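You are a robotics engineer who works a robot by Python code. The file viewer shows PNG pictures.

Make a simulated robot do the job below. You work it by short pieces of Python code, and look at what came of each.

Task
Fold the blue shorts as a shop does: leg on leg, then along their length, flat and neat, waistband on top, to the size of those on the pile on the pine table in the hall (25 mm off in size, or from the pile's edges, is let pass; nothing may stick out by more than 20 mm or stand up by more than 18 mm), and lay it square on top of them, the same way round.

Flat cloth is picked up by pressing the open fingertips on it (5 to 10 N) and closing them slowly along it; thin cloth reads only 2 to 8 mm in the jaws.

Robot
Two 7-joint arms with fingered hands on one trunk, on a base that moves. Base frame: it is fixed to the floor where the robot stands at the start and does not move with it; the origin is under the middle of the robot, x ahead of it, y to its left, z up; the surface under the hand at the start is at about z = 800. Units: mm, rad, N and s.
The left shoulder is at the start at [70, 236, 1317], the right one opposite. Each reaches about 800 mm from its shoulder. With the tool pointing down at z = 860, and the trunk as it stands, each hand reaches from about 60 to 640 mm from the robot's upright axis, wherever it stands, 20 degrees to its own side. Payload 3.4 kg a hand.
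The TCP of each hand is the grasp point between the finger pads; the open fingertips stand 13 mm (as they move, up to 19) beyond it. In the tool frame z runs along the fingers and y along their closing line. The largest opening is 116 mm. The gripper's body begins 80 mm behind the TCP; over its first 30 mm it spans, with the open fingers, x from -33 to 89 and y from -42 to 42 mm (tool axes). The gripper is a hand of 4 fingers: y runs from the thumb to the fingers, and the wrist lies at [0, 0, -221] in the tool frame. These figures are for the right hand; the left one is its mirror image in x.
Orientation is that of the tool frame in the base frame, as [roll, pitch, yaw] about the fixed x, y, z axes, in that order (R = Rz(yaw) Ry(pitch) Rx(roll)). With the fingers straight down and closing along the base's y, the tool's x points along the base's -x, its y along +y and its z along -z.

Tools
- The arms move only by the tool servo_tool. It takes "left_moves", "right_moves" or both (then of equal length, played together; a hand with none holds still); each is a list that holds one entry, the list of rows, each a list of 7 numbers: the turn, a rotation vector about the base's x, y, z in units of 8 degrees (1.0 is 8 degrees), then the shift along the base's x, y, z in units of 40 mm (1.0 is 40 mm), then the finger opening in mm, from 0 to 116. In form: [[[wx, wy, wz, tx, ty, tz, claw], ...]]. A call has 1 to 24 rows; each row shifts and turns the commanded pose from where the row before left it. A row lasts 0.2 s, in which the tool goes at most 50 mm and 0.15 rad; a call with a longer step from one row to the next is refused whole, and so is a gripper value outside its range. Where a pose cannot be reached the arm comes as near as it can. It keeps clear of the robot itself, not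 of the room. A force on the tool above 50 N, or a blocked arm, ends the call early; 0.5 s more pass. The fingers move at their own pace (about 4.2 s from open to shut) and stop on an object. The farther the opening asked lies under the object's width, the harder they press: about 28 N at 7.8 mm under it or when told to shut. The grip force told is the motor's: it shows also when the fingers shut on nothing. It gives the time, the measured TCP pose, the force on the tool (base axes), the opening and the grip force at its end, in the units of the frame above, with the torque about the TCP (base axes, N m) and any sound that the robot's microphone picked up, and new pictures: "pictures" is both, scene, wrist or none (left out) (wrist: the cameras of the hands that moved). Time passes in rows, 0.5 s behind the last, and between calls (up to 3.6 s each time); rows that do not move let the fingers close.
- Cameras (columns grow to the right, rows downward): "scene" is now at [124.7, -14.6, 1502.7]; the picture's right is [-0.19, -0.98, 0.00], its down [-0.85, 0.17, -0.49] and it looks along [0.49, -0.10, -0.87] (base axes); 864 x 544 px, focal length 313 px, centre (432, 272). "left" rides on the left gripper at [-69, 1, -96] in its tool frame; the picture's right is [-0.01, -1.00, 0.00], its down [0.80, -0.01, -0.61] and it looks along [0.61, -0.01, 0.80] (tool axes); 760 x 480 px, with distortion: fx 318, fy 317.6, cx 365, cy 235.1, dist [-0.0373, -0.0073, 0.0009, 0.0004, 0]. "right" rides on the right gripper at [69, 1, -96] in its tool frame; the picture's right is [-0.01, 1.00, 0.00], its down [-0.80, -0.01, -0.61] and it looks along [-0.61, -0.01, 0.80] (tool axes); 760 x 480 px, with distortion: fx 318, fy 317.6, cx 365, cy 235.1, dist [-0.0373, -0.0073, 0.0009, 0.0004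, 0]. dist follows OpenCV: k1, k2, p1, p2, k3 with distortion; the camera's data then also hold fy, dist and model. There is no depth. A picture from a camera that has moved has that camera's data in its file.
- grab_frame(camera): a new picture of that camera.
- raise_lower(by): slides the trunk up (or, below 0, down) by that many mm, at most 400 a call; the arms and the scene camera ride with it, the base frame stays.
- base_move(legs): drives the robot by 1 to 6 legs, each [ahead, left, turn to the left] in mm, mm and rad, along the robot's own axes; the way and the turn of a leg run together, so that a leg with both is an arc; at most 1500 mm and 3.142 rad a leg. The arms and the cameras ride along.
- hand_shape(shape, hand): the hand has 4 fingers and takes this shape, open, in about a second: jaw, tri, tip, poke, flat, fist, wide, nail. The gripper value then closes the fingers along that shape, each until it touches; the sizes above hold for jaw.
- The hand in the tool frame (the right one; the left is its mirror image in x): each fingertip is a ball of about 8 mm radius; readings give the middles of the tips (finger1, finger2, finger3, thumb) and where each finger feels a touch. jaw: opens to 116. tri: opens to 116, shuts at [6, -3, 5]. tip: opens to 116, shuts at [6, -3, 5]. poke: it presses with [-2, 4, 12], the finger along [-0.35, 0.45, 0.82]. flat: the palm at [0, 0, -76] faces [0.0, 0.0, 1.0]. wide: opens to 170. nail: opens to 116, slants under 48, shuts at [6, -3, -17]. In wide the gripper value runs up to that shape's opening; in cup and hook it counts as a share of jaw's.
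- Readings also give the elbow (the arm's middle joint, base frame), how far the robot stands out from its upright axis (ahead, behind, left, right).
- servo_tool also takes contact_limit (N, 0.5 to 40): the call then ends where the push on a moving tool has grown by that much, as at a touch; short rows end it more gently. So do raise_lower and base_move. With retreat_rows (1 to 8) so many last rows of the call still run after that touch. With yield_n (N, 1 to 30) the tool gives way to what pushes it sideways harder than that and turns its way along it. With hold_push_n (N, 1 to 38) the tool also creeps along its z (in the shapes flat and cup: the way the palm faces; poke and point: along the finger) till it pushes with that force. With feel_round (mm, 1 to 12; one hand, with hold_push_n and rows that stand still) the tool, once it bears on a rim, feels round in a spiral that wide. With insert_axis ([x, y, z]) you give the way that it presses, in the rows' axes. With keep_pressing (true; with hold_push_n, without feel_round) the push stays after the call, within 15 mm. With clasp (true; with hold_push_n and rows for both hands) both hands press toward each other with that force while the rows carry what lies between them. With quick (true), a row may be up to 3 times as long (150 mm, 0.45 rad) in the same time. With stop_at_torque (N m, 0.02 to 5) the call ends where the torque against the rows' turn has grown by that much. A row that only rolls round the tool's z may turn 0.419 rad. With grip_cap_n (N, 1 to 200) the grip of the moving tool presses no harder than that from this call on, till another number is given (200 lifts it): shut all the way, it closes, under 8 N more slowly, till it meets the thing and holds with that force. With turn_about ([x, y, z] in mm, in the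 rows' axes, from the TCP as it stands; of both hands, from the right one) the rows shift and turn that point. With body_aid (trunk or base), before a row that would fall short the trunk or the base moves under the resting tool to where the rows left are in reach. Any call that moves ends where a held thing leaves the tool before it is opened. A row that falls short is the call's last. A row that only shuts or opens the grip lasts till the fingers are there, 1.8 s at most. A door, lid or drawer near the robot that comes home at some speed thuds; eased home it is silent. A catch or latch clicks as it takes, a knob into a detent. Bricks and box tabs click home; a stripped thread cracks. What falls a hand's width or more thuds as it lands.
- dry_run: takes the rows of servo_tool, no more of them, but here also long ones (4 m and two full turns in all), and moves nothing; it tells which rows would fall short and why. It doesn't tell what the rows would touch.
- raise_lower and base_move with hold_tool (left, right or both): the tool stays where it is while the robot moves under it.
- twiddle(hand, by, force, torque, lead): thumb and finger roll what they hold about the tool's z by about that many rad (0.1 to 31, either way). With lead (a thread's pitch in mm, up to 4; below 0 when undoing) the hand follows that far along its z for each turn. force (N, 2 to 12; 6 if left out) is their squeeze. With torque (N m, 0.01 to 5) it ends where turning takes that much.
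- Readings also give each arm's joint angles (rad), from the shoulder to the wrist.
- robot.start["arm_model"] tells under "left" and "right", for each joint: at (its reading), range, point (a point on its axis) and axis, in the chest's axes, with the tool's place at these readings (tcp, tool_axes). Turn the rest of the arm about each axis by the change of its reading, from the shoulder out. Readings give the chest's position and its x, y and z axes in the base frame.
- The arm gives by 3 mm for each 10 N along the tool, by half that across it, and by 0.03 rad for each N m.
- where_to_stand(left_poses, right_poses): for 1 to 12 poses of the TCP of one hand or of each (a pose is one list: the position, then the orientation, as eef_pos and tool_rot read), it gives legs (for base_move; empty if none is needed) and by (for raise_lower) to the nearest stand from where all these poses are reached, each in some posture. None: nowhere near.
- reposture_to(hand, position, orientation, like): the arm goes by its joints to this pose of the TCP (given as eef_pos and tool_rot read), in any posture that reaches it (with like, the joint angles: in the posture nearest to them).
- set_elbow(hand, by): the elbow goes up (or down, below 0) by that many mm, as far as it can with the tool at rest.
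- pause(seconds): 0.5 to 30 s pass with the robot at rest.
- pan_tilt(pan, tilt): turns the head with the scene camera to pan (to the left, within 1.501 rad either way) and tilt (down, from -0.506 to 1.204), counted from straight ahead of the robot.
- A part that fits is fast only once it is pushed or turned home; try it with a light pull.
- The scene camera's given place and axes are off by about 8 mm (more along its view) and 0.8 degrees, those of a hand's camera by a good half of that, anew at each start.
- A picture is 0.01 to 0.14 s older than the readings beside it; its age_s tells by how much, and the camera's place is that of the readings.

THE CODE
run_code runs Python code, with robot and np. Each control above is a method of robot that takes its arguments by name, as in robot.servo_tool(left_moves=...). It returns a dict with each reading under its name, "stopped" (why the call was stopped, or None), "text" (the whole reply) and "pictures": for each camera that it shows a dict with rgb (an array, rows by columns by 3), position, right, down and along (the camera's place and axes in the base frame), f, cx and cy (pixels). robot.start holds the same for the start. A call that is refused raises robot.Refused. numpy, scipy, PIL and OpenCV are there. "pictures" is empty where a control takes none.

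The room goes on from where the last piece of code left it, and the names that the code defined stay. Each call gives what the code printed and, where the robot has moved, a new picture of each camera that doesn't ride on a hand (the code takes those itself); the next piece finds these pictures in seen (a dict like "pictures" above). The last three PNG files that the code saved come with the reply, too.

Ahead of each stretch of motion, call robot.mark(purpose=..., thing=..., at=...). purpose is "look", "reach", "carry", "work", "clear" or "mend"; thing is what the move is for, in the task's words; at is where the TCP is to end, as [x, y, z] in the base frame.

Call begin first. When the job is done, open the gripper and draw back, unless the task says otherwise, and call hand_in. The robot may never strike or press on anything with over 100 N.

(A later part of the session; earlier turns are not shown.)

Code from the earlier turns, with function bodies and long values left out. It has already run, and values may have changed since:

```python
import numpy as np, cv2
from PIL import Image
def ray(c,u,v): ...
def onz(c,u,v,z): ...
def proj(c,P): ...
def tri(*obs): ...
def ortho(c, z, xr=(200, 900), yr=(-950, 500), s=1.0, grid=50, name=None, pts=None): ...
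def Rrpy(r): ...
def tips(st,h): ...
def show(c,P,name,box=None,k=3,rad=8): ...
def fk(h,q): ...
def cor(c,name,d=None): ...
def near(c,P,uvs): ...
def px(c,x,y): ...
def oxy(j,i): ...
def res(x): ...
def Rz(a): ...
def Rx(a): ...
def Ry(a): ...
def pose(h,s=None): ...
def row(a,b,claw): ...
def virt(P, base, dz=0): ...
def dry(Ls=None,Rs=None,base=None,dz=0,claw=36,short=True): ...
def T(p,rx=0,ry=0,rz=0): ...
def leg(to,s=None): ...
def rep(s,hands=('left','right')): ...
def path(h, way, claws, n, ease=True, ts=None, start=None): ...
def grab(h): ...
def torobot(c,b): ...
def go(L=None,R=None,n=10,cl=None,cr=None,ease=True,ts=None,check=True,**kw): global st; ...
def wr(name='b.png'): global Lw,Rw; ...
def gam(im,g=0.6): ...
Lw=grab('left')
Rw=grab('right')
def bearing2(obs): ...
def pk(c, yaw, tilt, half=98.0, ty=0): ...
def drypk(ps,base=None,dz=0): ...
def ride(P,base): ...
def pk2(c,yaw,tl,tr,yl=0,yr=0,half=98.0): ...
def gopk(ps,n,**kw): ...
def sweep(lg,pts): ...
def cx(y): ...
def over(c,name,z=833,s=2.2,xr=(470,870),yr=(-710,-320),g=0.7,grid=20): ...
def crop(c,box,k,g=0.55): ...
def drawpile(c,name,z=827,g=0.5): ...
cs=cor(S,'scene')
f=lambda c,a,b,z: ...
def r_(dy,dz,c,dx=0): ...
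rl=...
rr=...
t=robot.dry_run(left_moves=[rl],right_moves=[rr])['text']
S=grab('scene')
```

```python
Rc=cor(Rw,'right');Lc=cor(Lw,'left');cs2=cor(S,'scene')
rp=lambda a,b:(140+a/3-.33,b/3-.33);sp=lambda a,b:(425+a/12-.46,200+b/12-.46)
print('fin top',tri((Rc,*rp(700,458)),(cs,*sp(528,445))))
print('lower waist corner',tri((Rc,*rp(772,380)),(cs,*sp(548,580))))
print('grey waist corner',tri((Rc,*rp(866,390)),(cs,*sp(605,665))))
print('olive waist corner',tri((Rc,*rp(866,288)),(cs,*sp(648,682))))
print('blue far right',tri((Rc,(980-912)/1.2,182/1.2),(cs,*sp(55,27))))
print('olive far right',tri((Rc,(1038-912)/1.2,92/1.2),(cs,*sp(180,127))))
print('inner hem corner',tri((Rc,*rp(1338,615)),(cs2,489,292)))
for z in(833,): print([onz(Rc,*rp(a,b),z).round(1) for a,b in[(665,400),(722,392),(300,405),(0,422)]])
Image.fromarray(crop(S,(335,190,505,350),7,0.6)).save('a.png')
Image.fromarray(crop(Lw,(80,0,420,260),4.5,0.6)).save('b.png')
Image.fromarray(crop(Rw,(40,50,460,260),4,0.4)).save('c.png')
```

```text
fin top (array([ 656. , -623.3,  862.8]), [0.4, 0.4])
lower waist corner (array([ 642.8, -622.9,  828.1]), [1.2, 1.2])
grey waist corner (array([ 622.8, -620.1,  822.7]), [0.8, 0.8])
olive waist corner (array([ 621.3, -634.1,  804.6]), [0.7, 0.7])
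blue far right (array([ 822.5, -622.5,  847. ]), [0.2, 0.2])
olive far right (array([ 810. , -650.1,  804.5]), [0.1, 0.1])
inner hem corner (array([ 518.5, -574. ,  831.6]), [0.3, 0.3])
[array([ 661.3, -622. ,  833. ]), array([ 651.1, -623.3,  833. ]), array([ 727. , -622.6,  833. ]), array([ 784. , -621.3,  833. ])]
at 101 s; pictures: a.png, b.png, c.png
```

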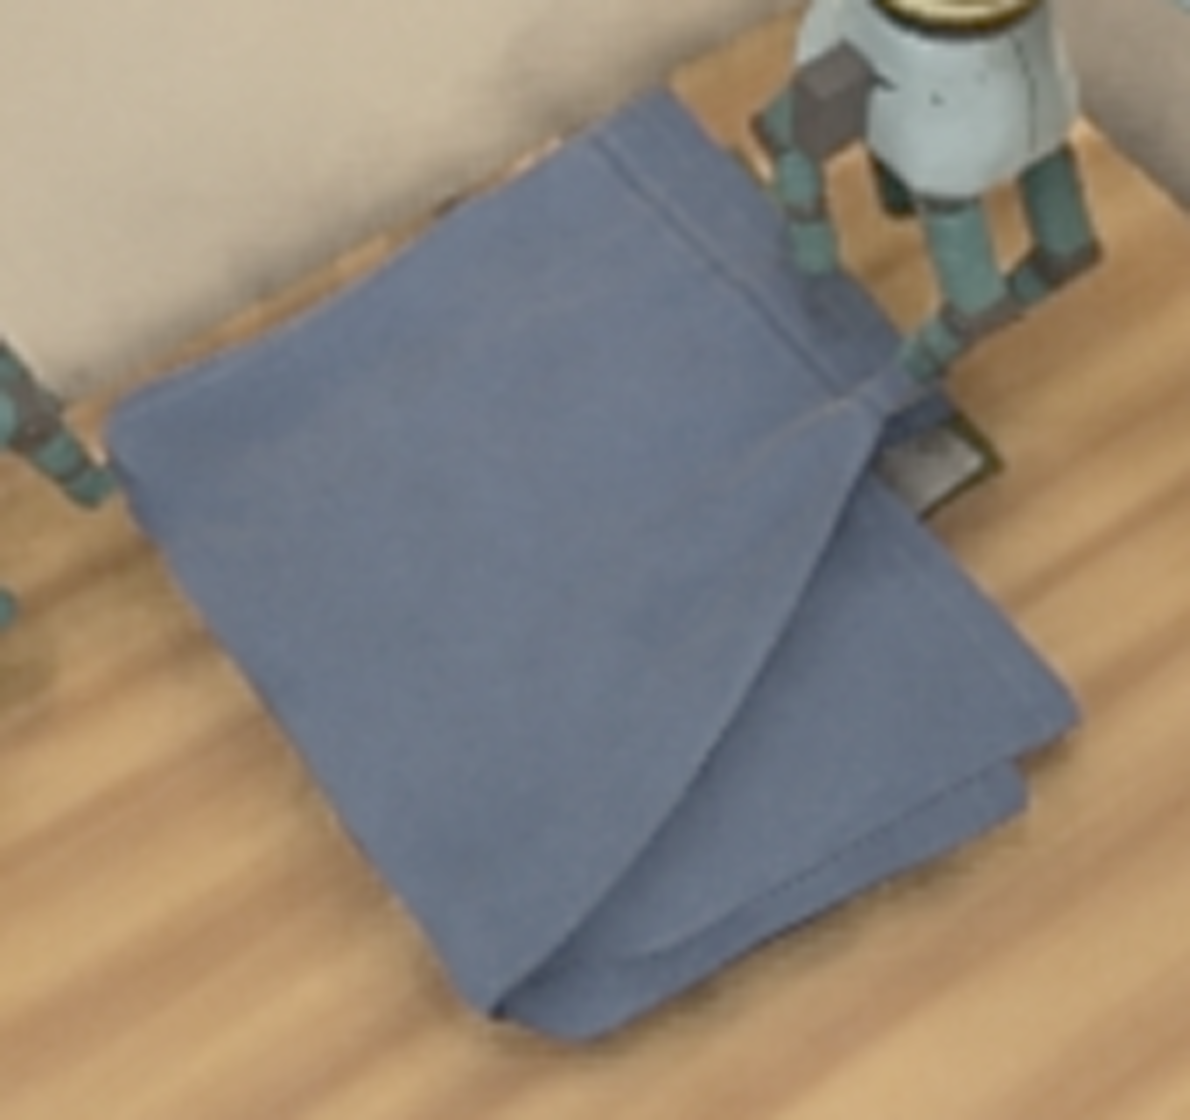

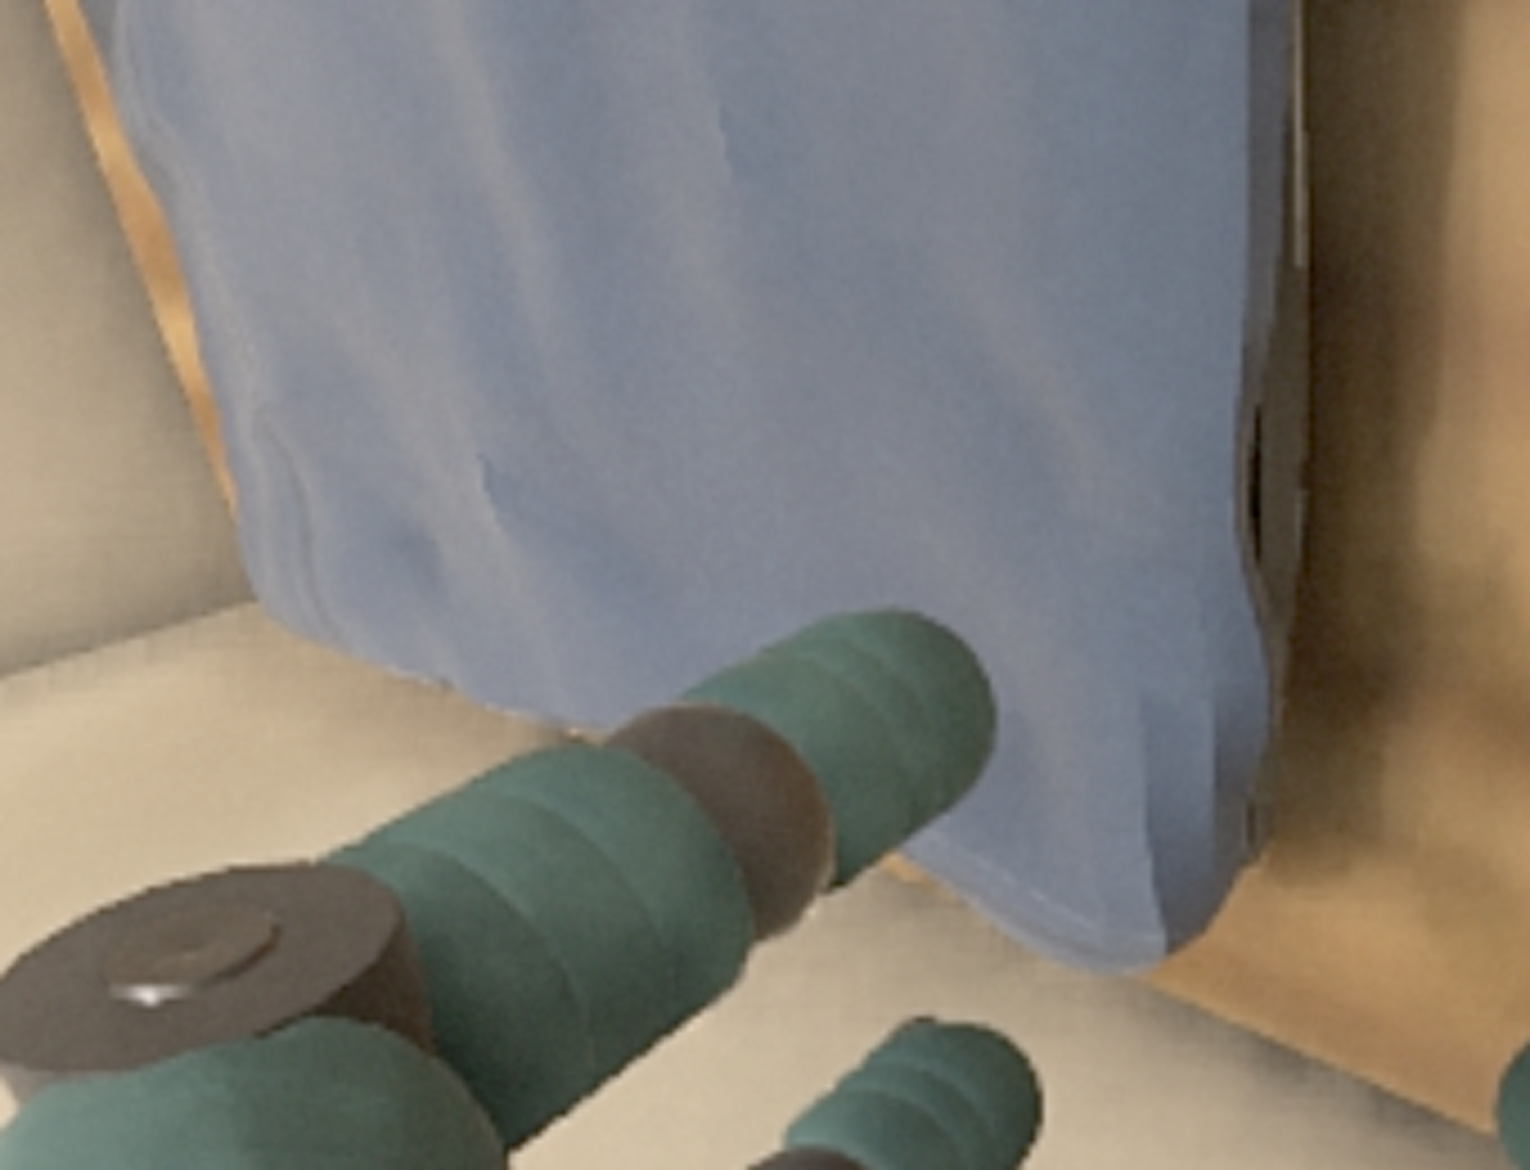

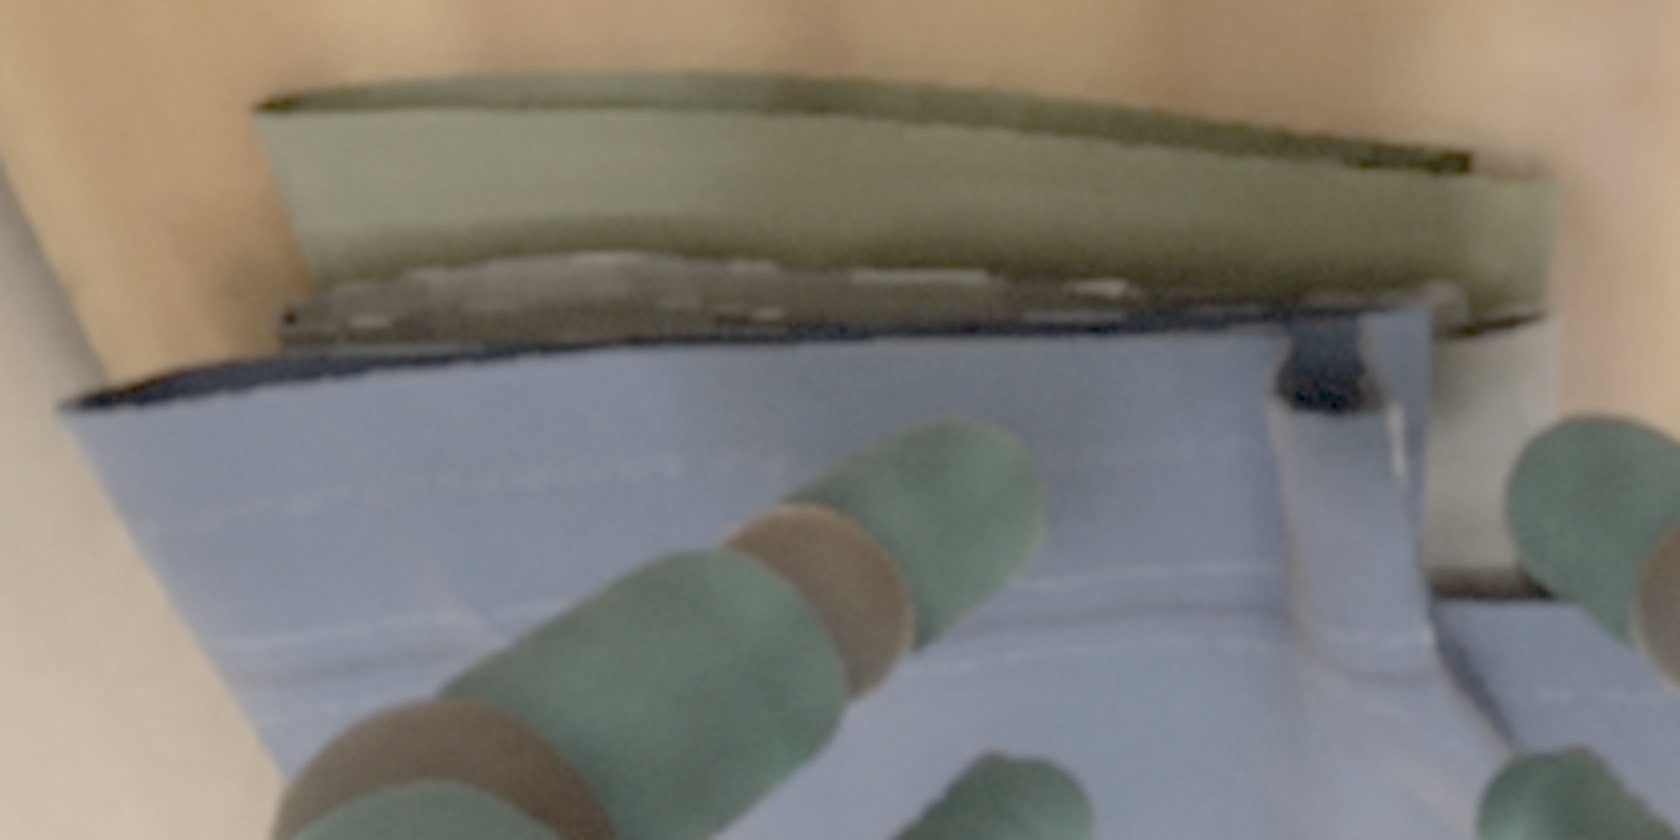

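```python
robot.mark(purpose="mend",thing="flatten the waistband corner of the blue shorts",at=[638,-600,843])
ok=go(R=[T((690,-602,885),0,0,90),T((688,-600,852),0,0,90),T((665,-600,849),0,0,90),T((643,-600,848),0,0,90)],n=18,cr=[40,8,4,4,4],ts=[0,.3,.55,.78,1])
if ok:
    rows=[[0,0,0,0,0,0,4]]*4+[[0,0,0,-1.5/40,0,0,4]]*4+[[0,0,0,0,0,0,4]]*3
    st=robot.servo_tool(right_moves=[rows],hold_push_n=4);rep(st,['right'])
    Rw=grab('right');Image.fromarray(crop(Rw,(140,0,620,400),3,0.5)).save('c.png')
```

```text
NOT RUN: right hand would fall short: row 2, 3, 4, 5, 6, 8, 9 (row 2: the arm is stretched; short by 5.0 mm and 0.0 rad; another posture of the arm reaches the last pose; with body_aid the robot looks for a place from which the rows are in reach)
right fingertips at the last pose, as now bent (base frame): [[615.0, -619.0, 843.0], [615.0, -581.0, 843.0], [671.0, -581.0, 843.0], [671.0, -619.0, 843.0]]
at 101 s; pictures: scene
```

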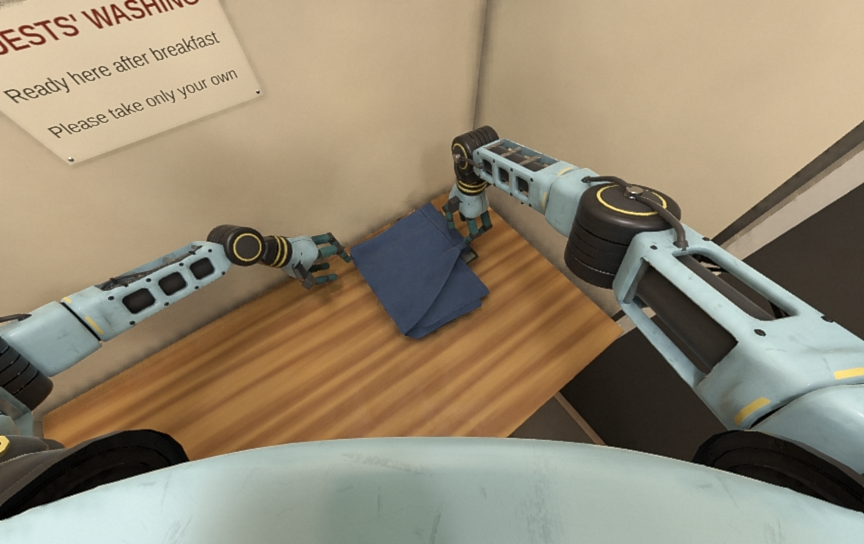

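```python
robot.mark(purpose="mend",thing="flatten the waistband corner of the blue shorts",at=[596,-621,838])
ok=go(R=[T((644,-620,878),0,-7,90),T((638,-621,847),0,-7,90),T((620,-621,843.5),0,-7,90),T((602,-621,843),0,-7,90)],n=16,cr=[40,70,70,70,70],ts=[0,.32,.56,.78,1])
if ok:
    rows=[[0,0,0,0,0,0,70]]*4+[[0,0,0,-1.5/40,0,0,70]]*4+[[0,0,0,0,0,0,70]]*3
    st=robot.servo_tool(right_moves=[rows],hold_push_n=4);rep(st,['right']);print(tips(st,'right').round())
    Rw=grab('right');Image.fromarray(crop(Rw,(60,0,620,400),3,0.5)).save('c.png')
```

```text
t 105.3 stopped None base [229.8, -200.1, -0.647] chest z 1314.1 out [620.0, 260.0, 530.0, 370.0]
left [774.6, -318.1, 891.5] [-35.9   0.6 179.4] F [-3.0, 1.0, -0.4] w 38.7 g 0.0 elb [646.0, 64.0, 1190.0] q [0.597, 1.042, -1.082, 1.62, 1.463, -0.661, -0.625]
right [602.5, -620.8, 843.4] [-0.3 -6.9 89.8] F [-0.1, 0.1, -0.3] w 70.2 g 0.0 elb [298.0, -627.0, 1197.0] q [1.126, 0.342, -1.679, 1.044, -1.852, 1.025, 0.148]
t 108.2 stopped None base [229.9, -200.1, -0.647] chest z 1314.1 out [610.0, 260.0, 530.0, 370.0]
right [597.5, -621.0, 834.1] [-0.3 -7.  89.8] F [0.8, 0.4, 2.4] w 70.5 g 0.0 elb [295.0, -627.0, 1192.0] q [1.108, 0.347, -1.684, 1.04, -1.859, 1.004, 0.147]
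[[ 556. -640.  824.]
 [ 555. -602.  824.]
 [ 640. -603.  836.]
 [ 641. -640.  835.]]
at 108 s; pictures: scene, c.png
```

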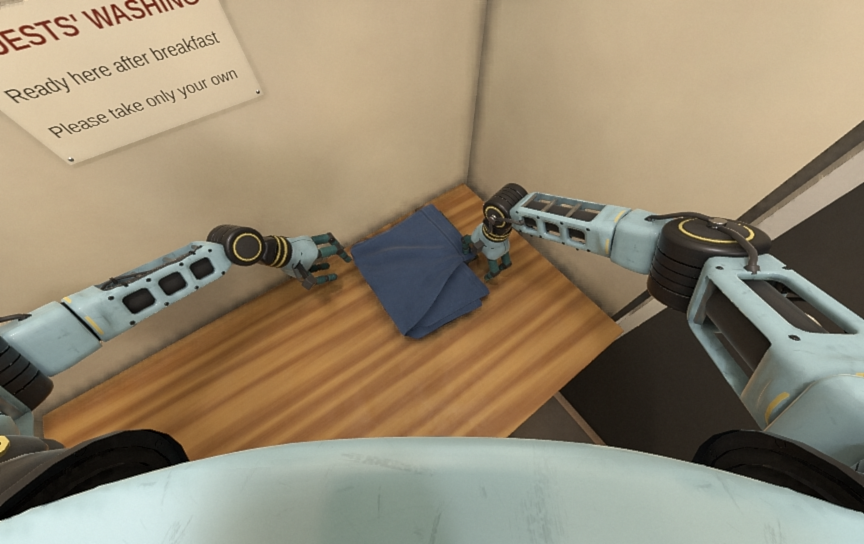

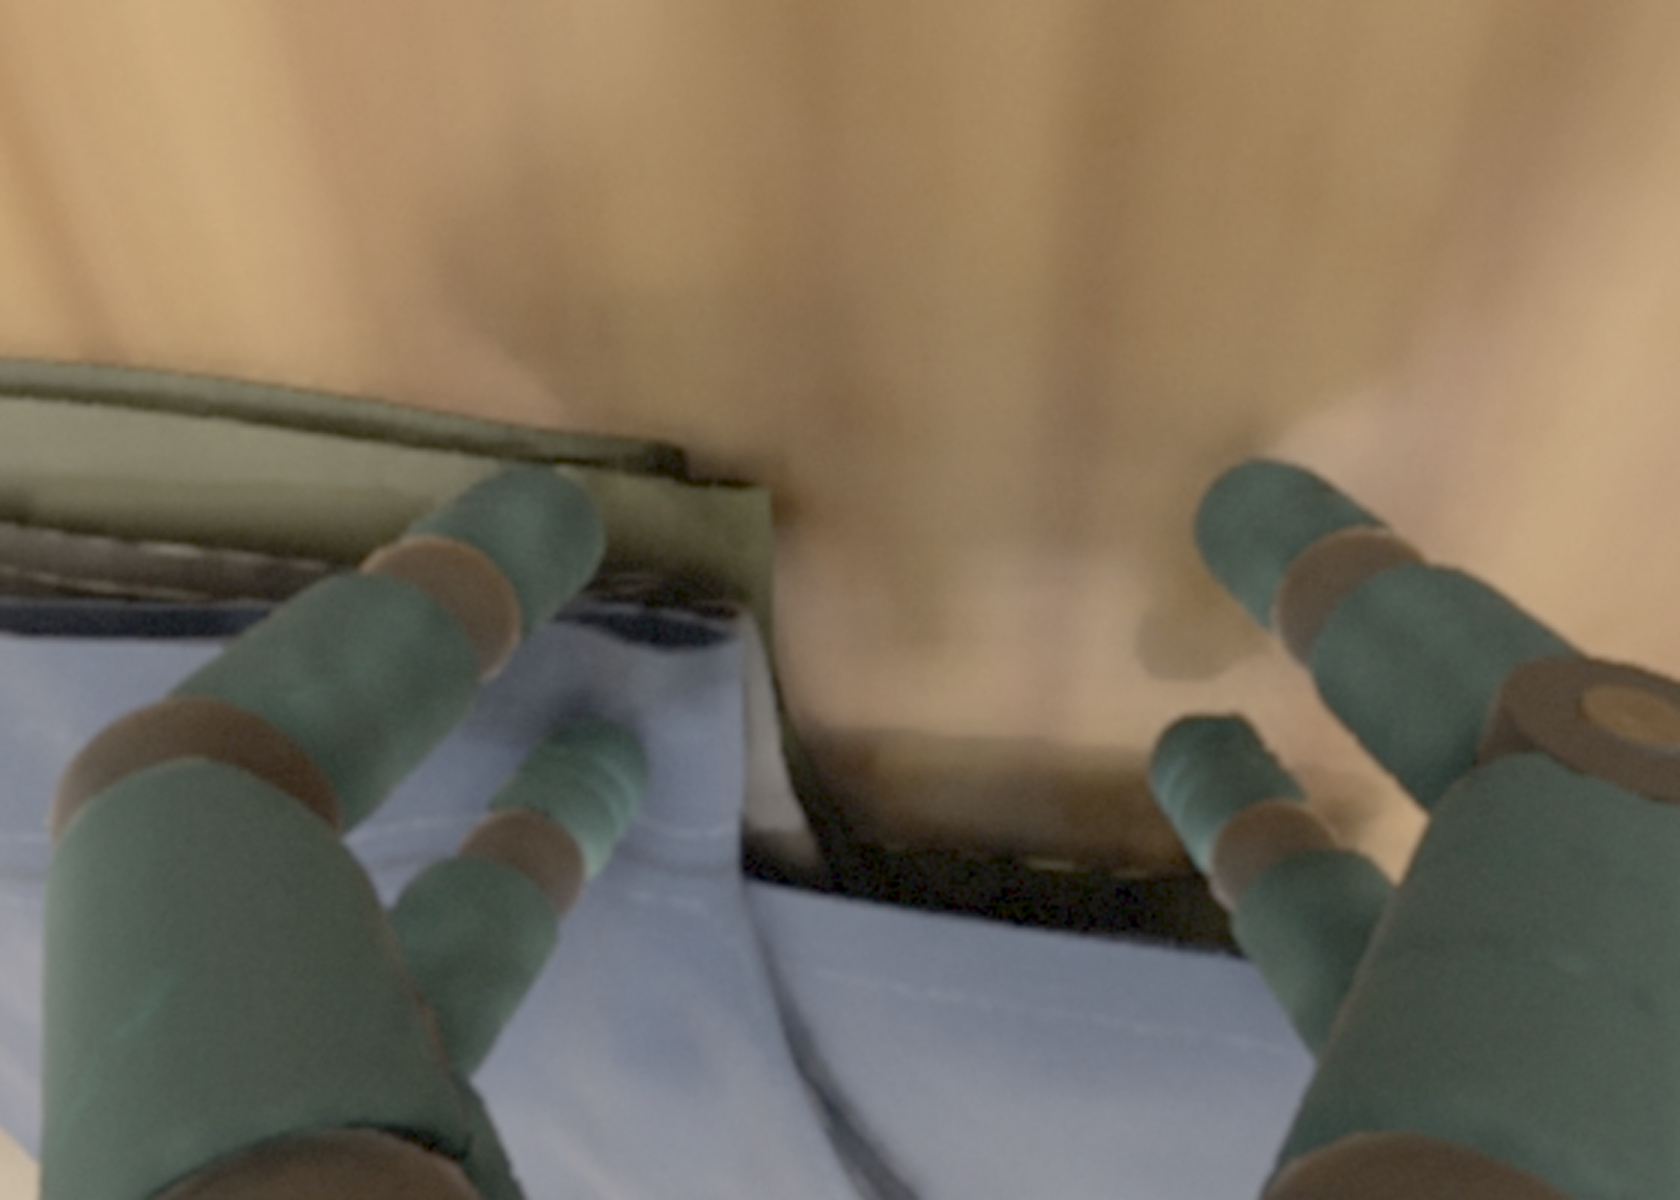

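```python
robot.mark(purpose="clear",thing="the waistband corner of the blue shorts",at=[600,-622,890])
go(R=[T((596.5,-621,848),0,-7,90),T((600,-622,890),0,-7,90)],n=8,cr=[70,70,70],ts=[0,.5,1])
Rw=grab('right');S=grab('scene');Lw=grab('left')
Image.fromarray(crop(Rw,(0,0,620,400),2.8,0.5)).save('c.png')
Image.fromarray(np.hstack([crop(S,(335,190,505,350),5.5,0.6),over(S,'scene',z=836)])).save('a.png')
```

```text
t 110.3 stopped None base [229.9, -200.1, -0.647] chest z 1314.1 out [610.0, 260.0, 530.0, 390.0]
left [774.5, -318.2, 891.5] [-35.9   0.6 179.4] F [-2.6, 1.0, -0.2] w 38.7 g 0.1 elb [646.0, 64.0, 1190.0] q [0.597, 1.042, -1.082, 1.62, 1.463, -0.661, -0.625]
right [599.8, -621.7, 889.4] [ 0.1 -7.2 90.2] F [0.6, -0.1, 0.1] w 70.5 g 0.1 elb [285.0, -647.0, 1218.0] q [1.201, 0.435, -1.656, 1.215, -1.84, 1.107, 0.195]
at 110 s; pictures: scene, c.png, a.png
```

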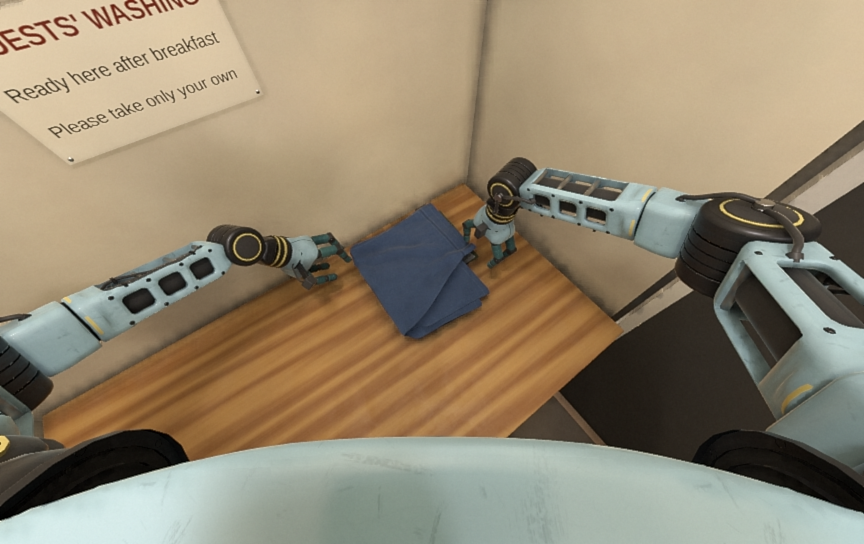

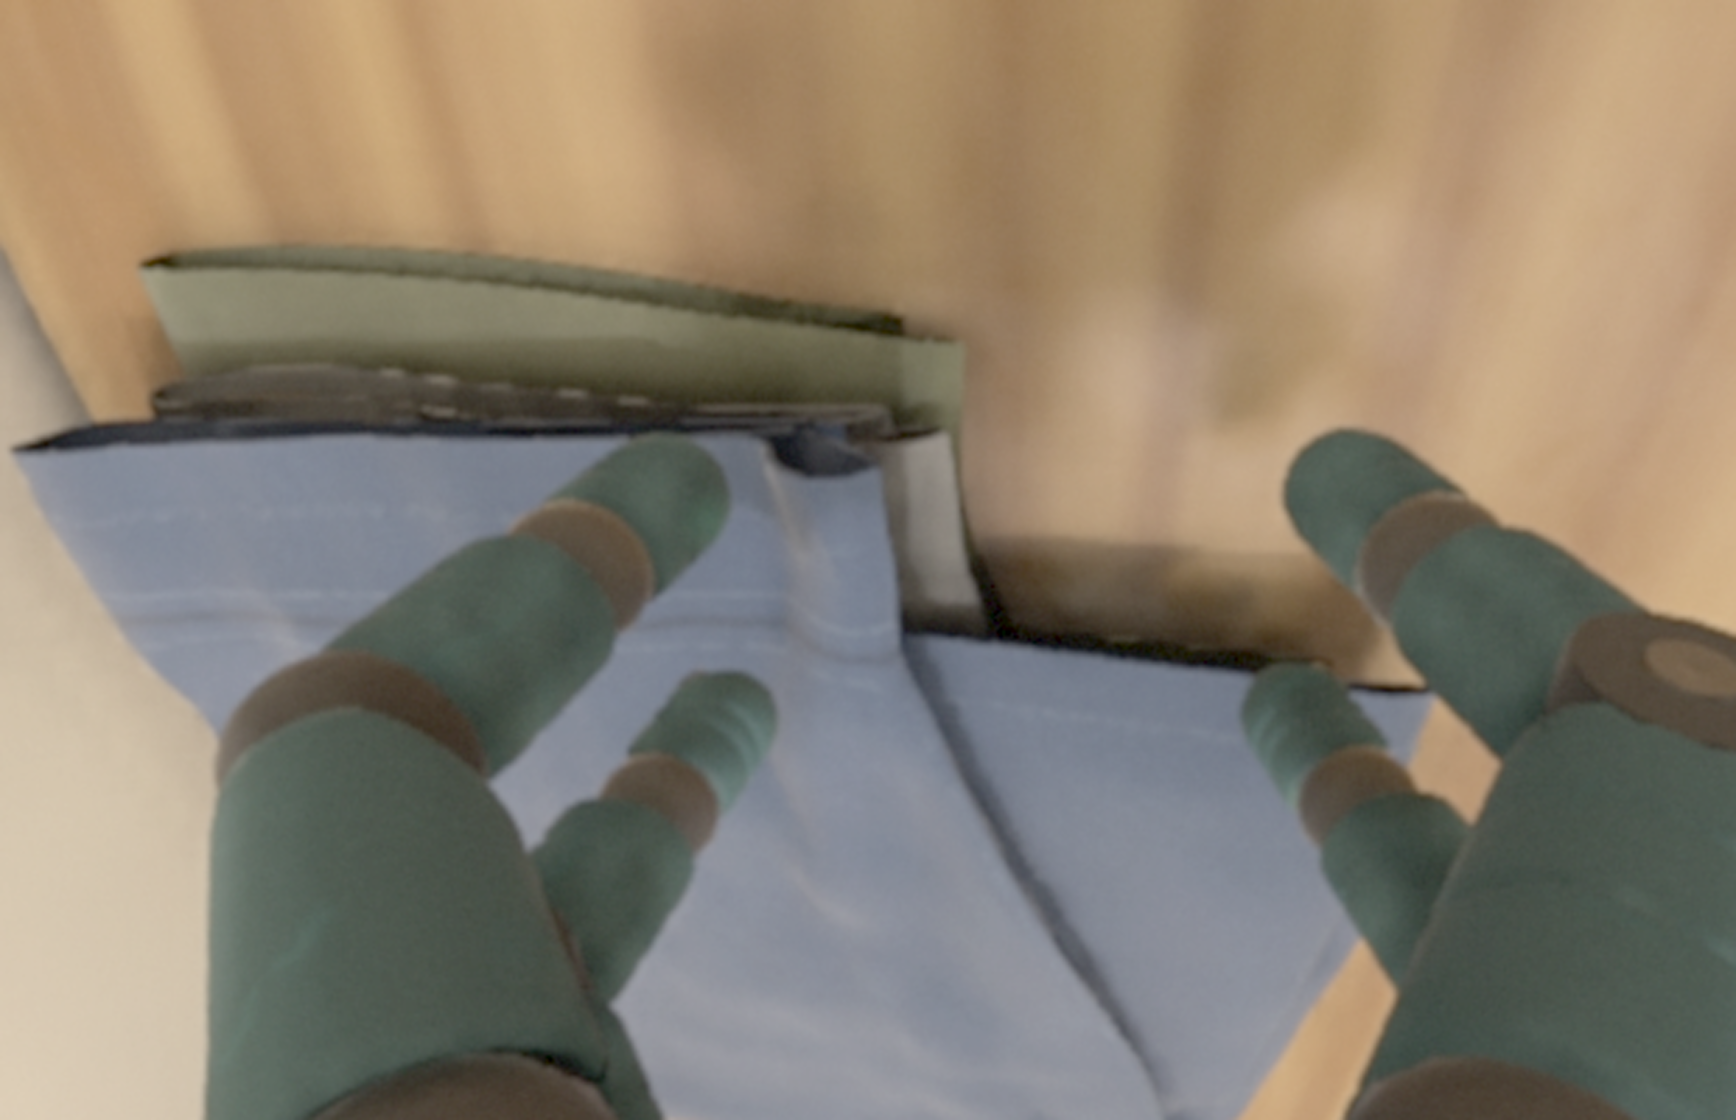

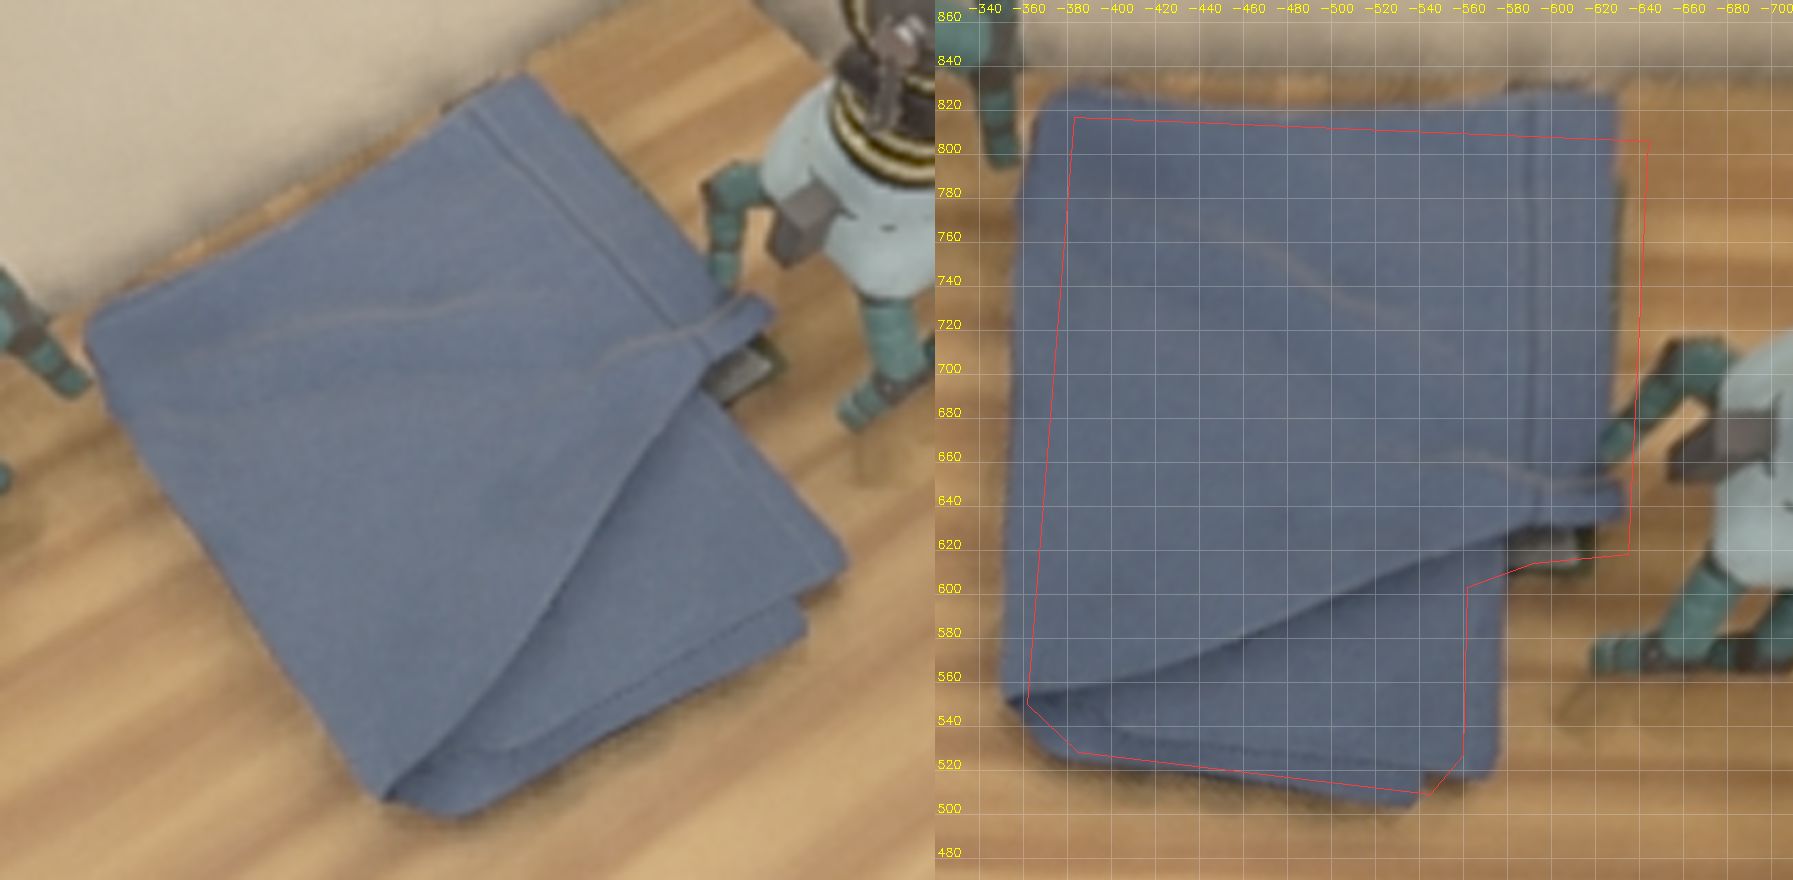

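```python
Rc=cor(Rw,'right');Lc=cor(Lw,'left');cs=cor(S,'scene')
rp=lambda a,b:(a/2.8-.32,b/2.8-.32);sp=lambda a,b:(335+a/5.5-.41,190+b/5.5-.41)
print('loop outer corner',tri((Rc,*rp(880,466)),(cs,*sp(775,313))))
print('loop top',tri((Rc,*rp(815,477)),(cs,*sp(758,295))))
print('far right',tri((Rc,*rp(14,449)),(cs,*sp(528,72))))
print('inner hem corner',tri((Rc,*rp(1428,690)),(cs,*sp(848,566))))
print('grey corner',tri((Rc,*rp(946,432)),(cs,*sp(772,366))))
for a,b in[(1130,972),(1170,958),(1230,905)]:
  for sa,sb in[(88,318),(84,335)]:
    print('far left',tri((Lc,80+a/4.5-.4,b/4.5-.4),(cs,*sp(sa,sb))))
Image.fromarray(crop(Rw,(230,110,380,260),8,0.45)).save('c.png')
Image.fromarray(crop(Lw,(60,0,420,260),4.5,0.6)).save('b.png')
```

```text
loop outer corner (array([ 628.8, -626. ,  848. ]), [0.8, 0.8])
loop top (array([ 639.8, -624.8,  850.8]), [0.9, 0.9])
far right (array([ 816.7, -624.2,  848.2]), [0.5, 0.5])
inner hem corner (array([ 518.6, -573. ,  830.5]), [0.9, 0.9])
grey corner (array([ 621.7, -620.7,  819.1]), [0.8, 0.8])
far left (array([ 816.2, -372.2,  851.4]), [0.5, 0.5])
far left (array([ 807. , -364.9,  858.3]), [1.9, 1.9])
far left (array([ 821.2, -373.7,  842.3]), [2.0, 2.0])
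far left (array([ 811.7, -366.3,  849.6]), [0.5, 0.5])
far left (array([ 824.4, -375. ,  829.9]), [6.9, 6.9])
far left (array([ 815.3, -367.9,  837.1]), [4.0, 4.0])
at 110 s; pictures: c.png, b.png
```

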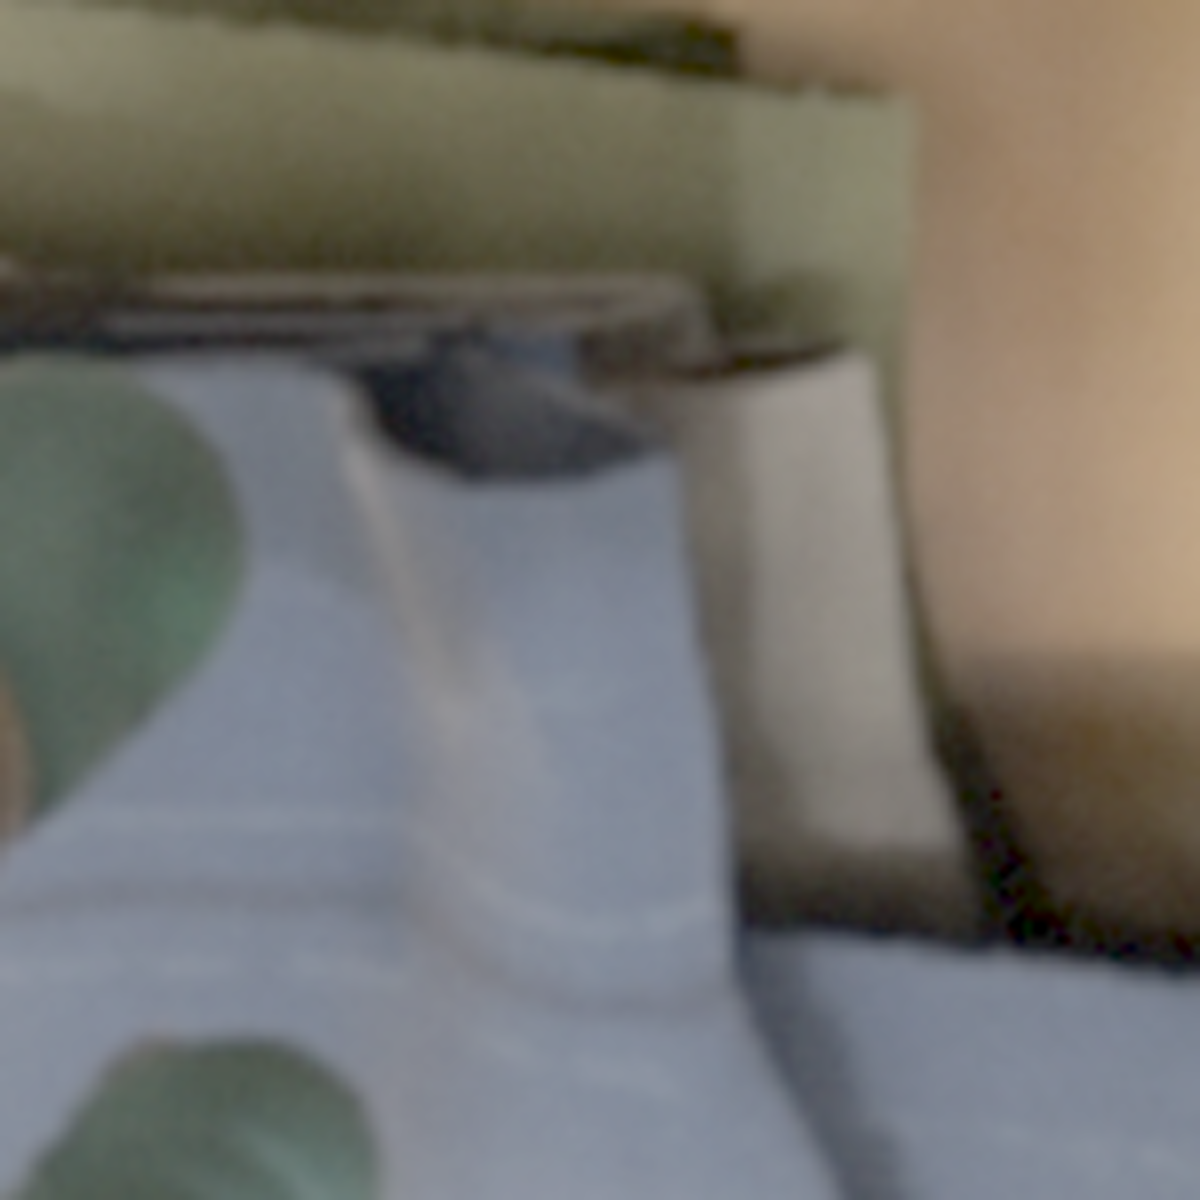

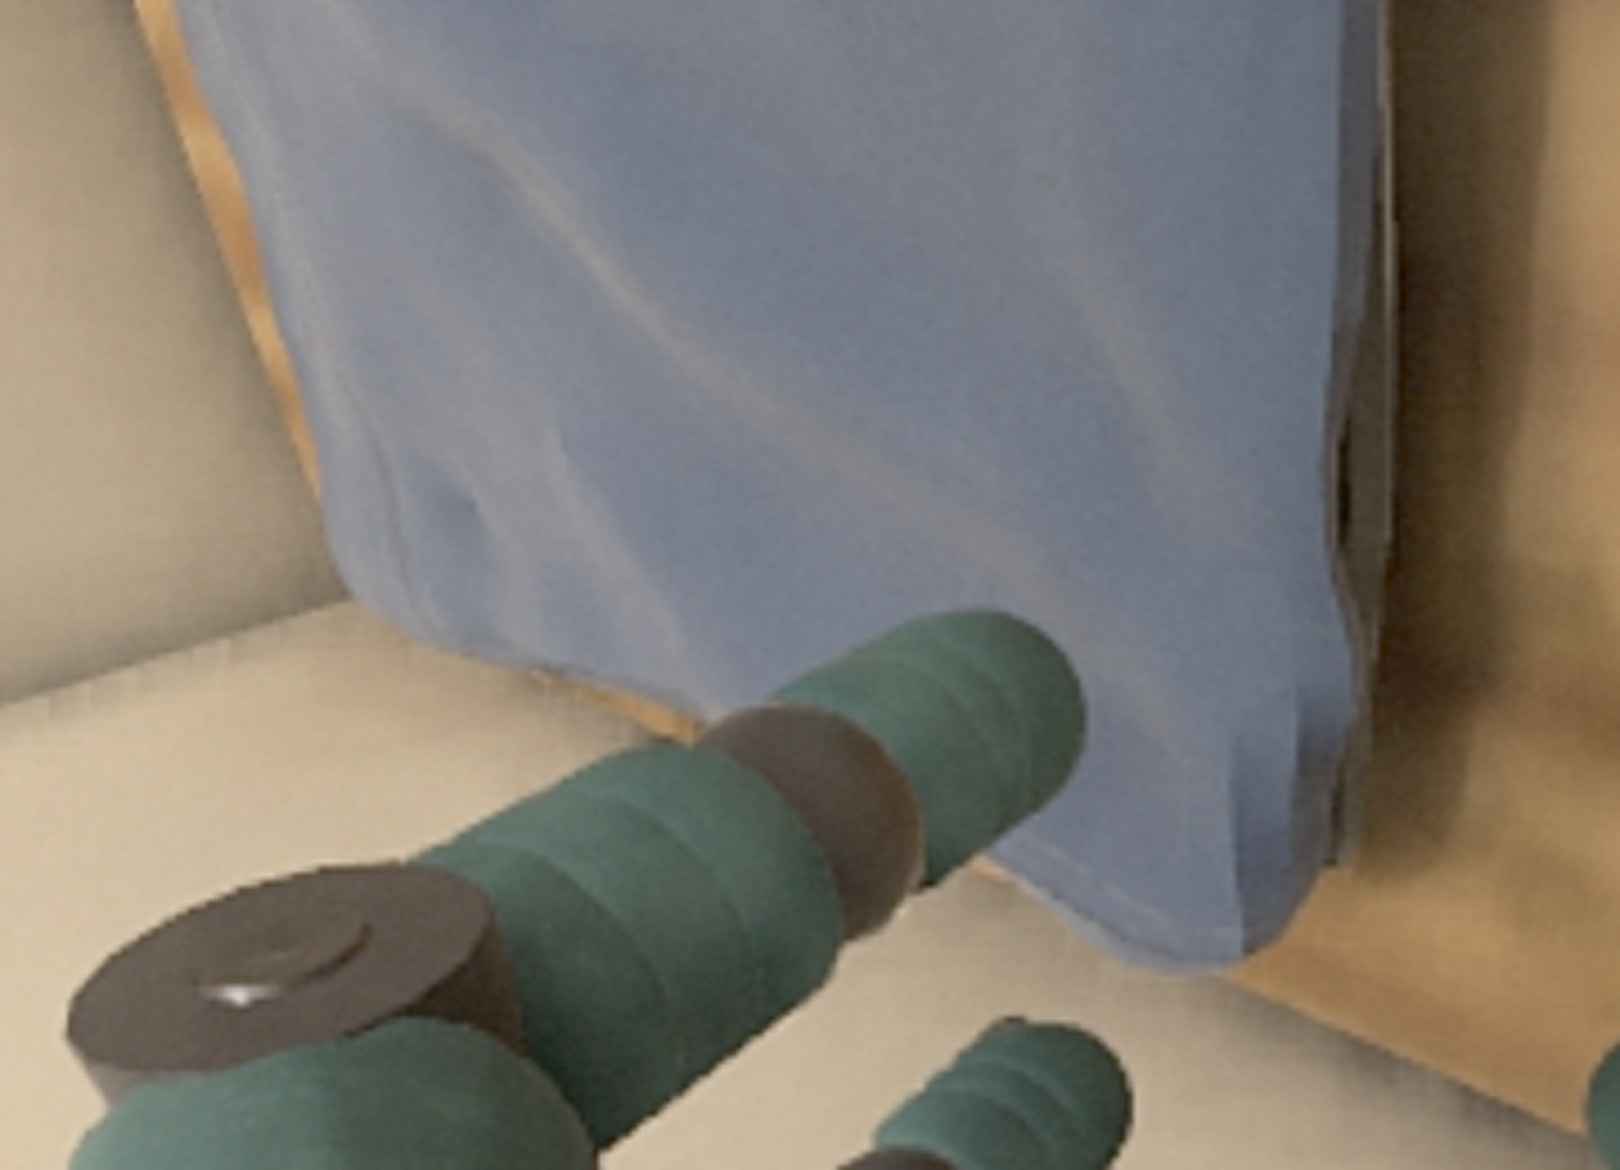

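```python
robot.mark(purpose="mend",thing="flatten the waistband corner of the blue shorts",at=[587,-626,830])
ok=go(R=[T((592,-626,858),0,-7,90),T((588,-626,838),0,-7,90)],n=7,cr=[70,70,70])
if ok:
    rows=[[0,0,0,0,0,0,70]]*5+[[0,0,0,-1/40,0,0,70]]*2+[[0,0,0,0,0,0,70]]*8
    st=robot.servo_tool(right_moves=[rows],hold_push_n=4.5);rep(st,['right']);print(tips(st,'right').round())
    Rp=grab('right')
    p=pose('right')[0]
    robot.mark(purpose="clear",thing="the waistband corner of the blue shorts",at=[572,-612,880])
    go(R=[T(p+[0,0,16],0,-7,90),T((572,-612,880),0,-7,90)],n=8,cr=[70,70,70],ts=[0,.5,1])
    Rw=grab('right');S=grab('scene')
    Image.fromarray(np.hstack([crop(Rp,(120,100,420,340),3,0.5),crop(Rw,(120,50,420,290),3,0.5)])).save('c.png')
    Image.fromarray(np.hstack([crop(S,(335,190,505,350),5.5,0.6),over(S,'scene',z=836)])).save('a.png')
```

```text
t 112.2 stopped None base [229.9, -200.1, -0.647] chest z 1314.1 out [610.0, 260.0, 530.0, 380.0]
left [774.5, -318.1, 891.6] [-35.9   0.5 179.4] F [-3.1, 1.1, -0.7] w 38.7 g 0.0 elb [646.0, 64.0, 1190.0] q [0.597, 1.042, -1.082, 1.618, 1.463, -0.661, -0.625]
right [587.3, -626.3, 837.6] [-0.1 -6.7 89.8] F [-0.2, -0.8, 0.2] w 70.8 g 0.1 elb [286.0, -635.0, 1195.0] q [1.112, 0.394, -1.681, 1.096, -1.864, 1.014, 0.154]
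t 115.7 stopped None base [229.9, -200.1, -0.647] chest z 1314.2 out [610.0, 260.0, 530.0, 380.0]
right [587.4, -626.5, 827.9] [-0.1 -6.9 89.8] F [0.2, 0.5, 3.5] w 70.5 g 0.1 elb [288.0, -630.0, 1190.0] q [1.094, 0.375, -1.682, 1.056, -1.864, 0.993, 0.136]
[[ 546. -645.  818.]
 [ 545. -607.  818.]
 [ 630. -608.  828.]
 [ 630. -646.  829.]]
t 117.8 stopped None base [229.9, -200.1, -0.647] chest z 1314.1 out [580.0, 260.0, 530.0, 410.0]
left [774.4, -318.2, 891.6] [-35.9   0.5 179.4] F [-3.1, 0.7, -0.7] w 38.7 g 0.1 elb [646.0, 64.0, 1190.0] q [0.597, 1.042, -1.082, 1.618, 1.463, -0.663, -0.625]
right [571.5, -611.8, 879.1] [-0.2 -6.9 89.8] F [0.7, 0.0, -0.3] w 70.2 g 0.1 elb [264.0, -658.0, 1215.0] q [1.178, 0.518, -1.681, 1.363, -1.901, 1.094, 0.29]
at 118 s; pictures: scene, c.png, a.png
```

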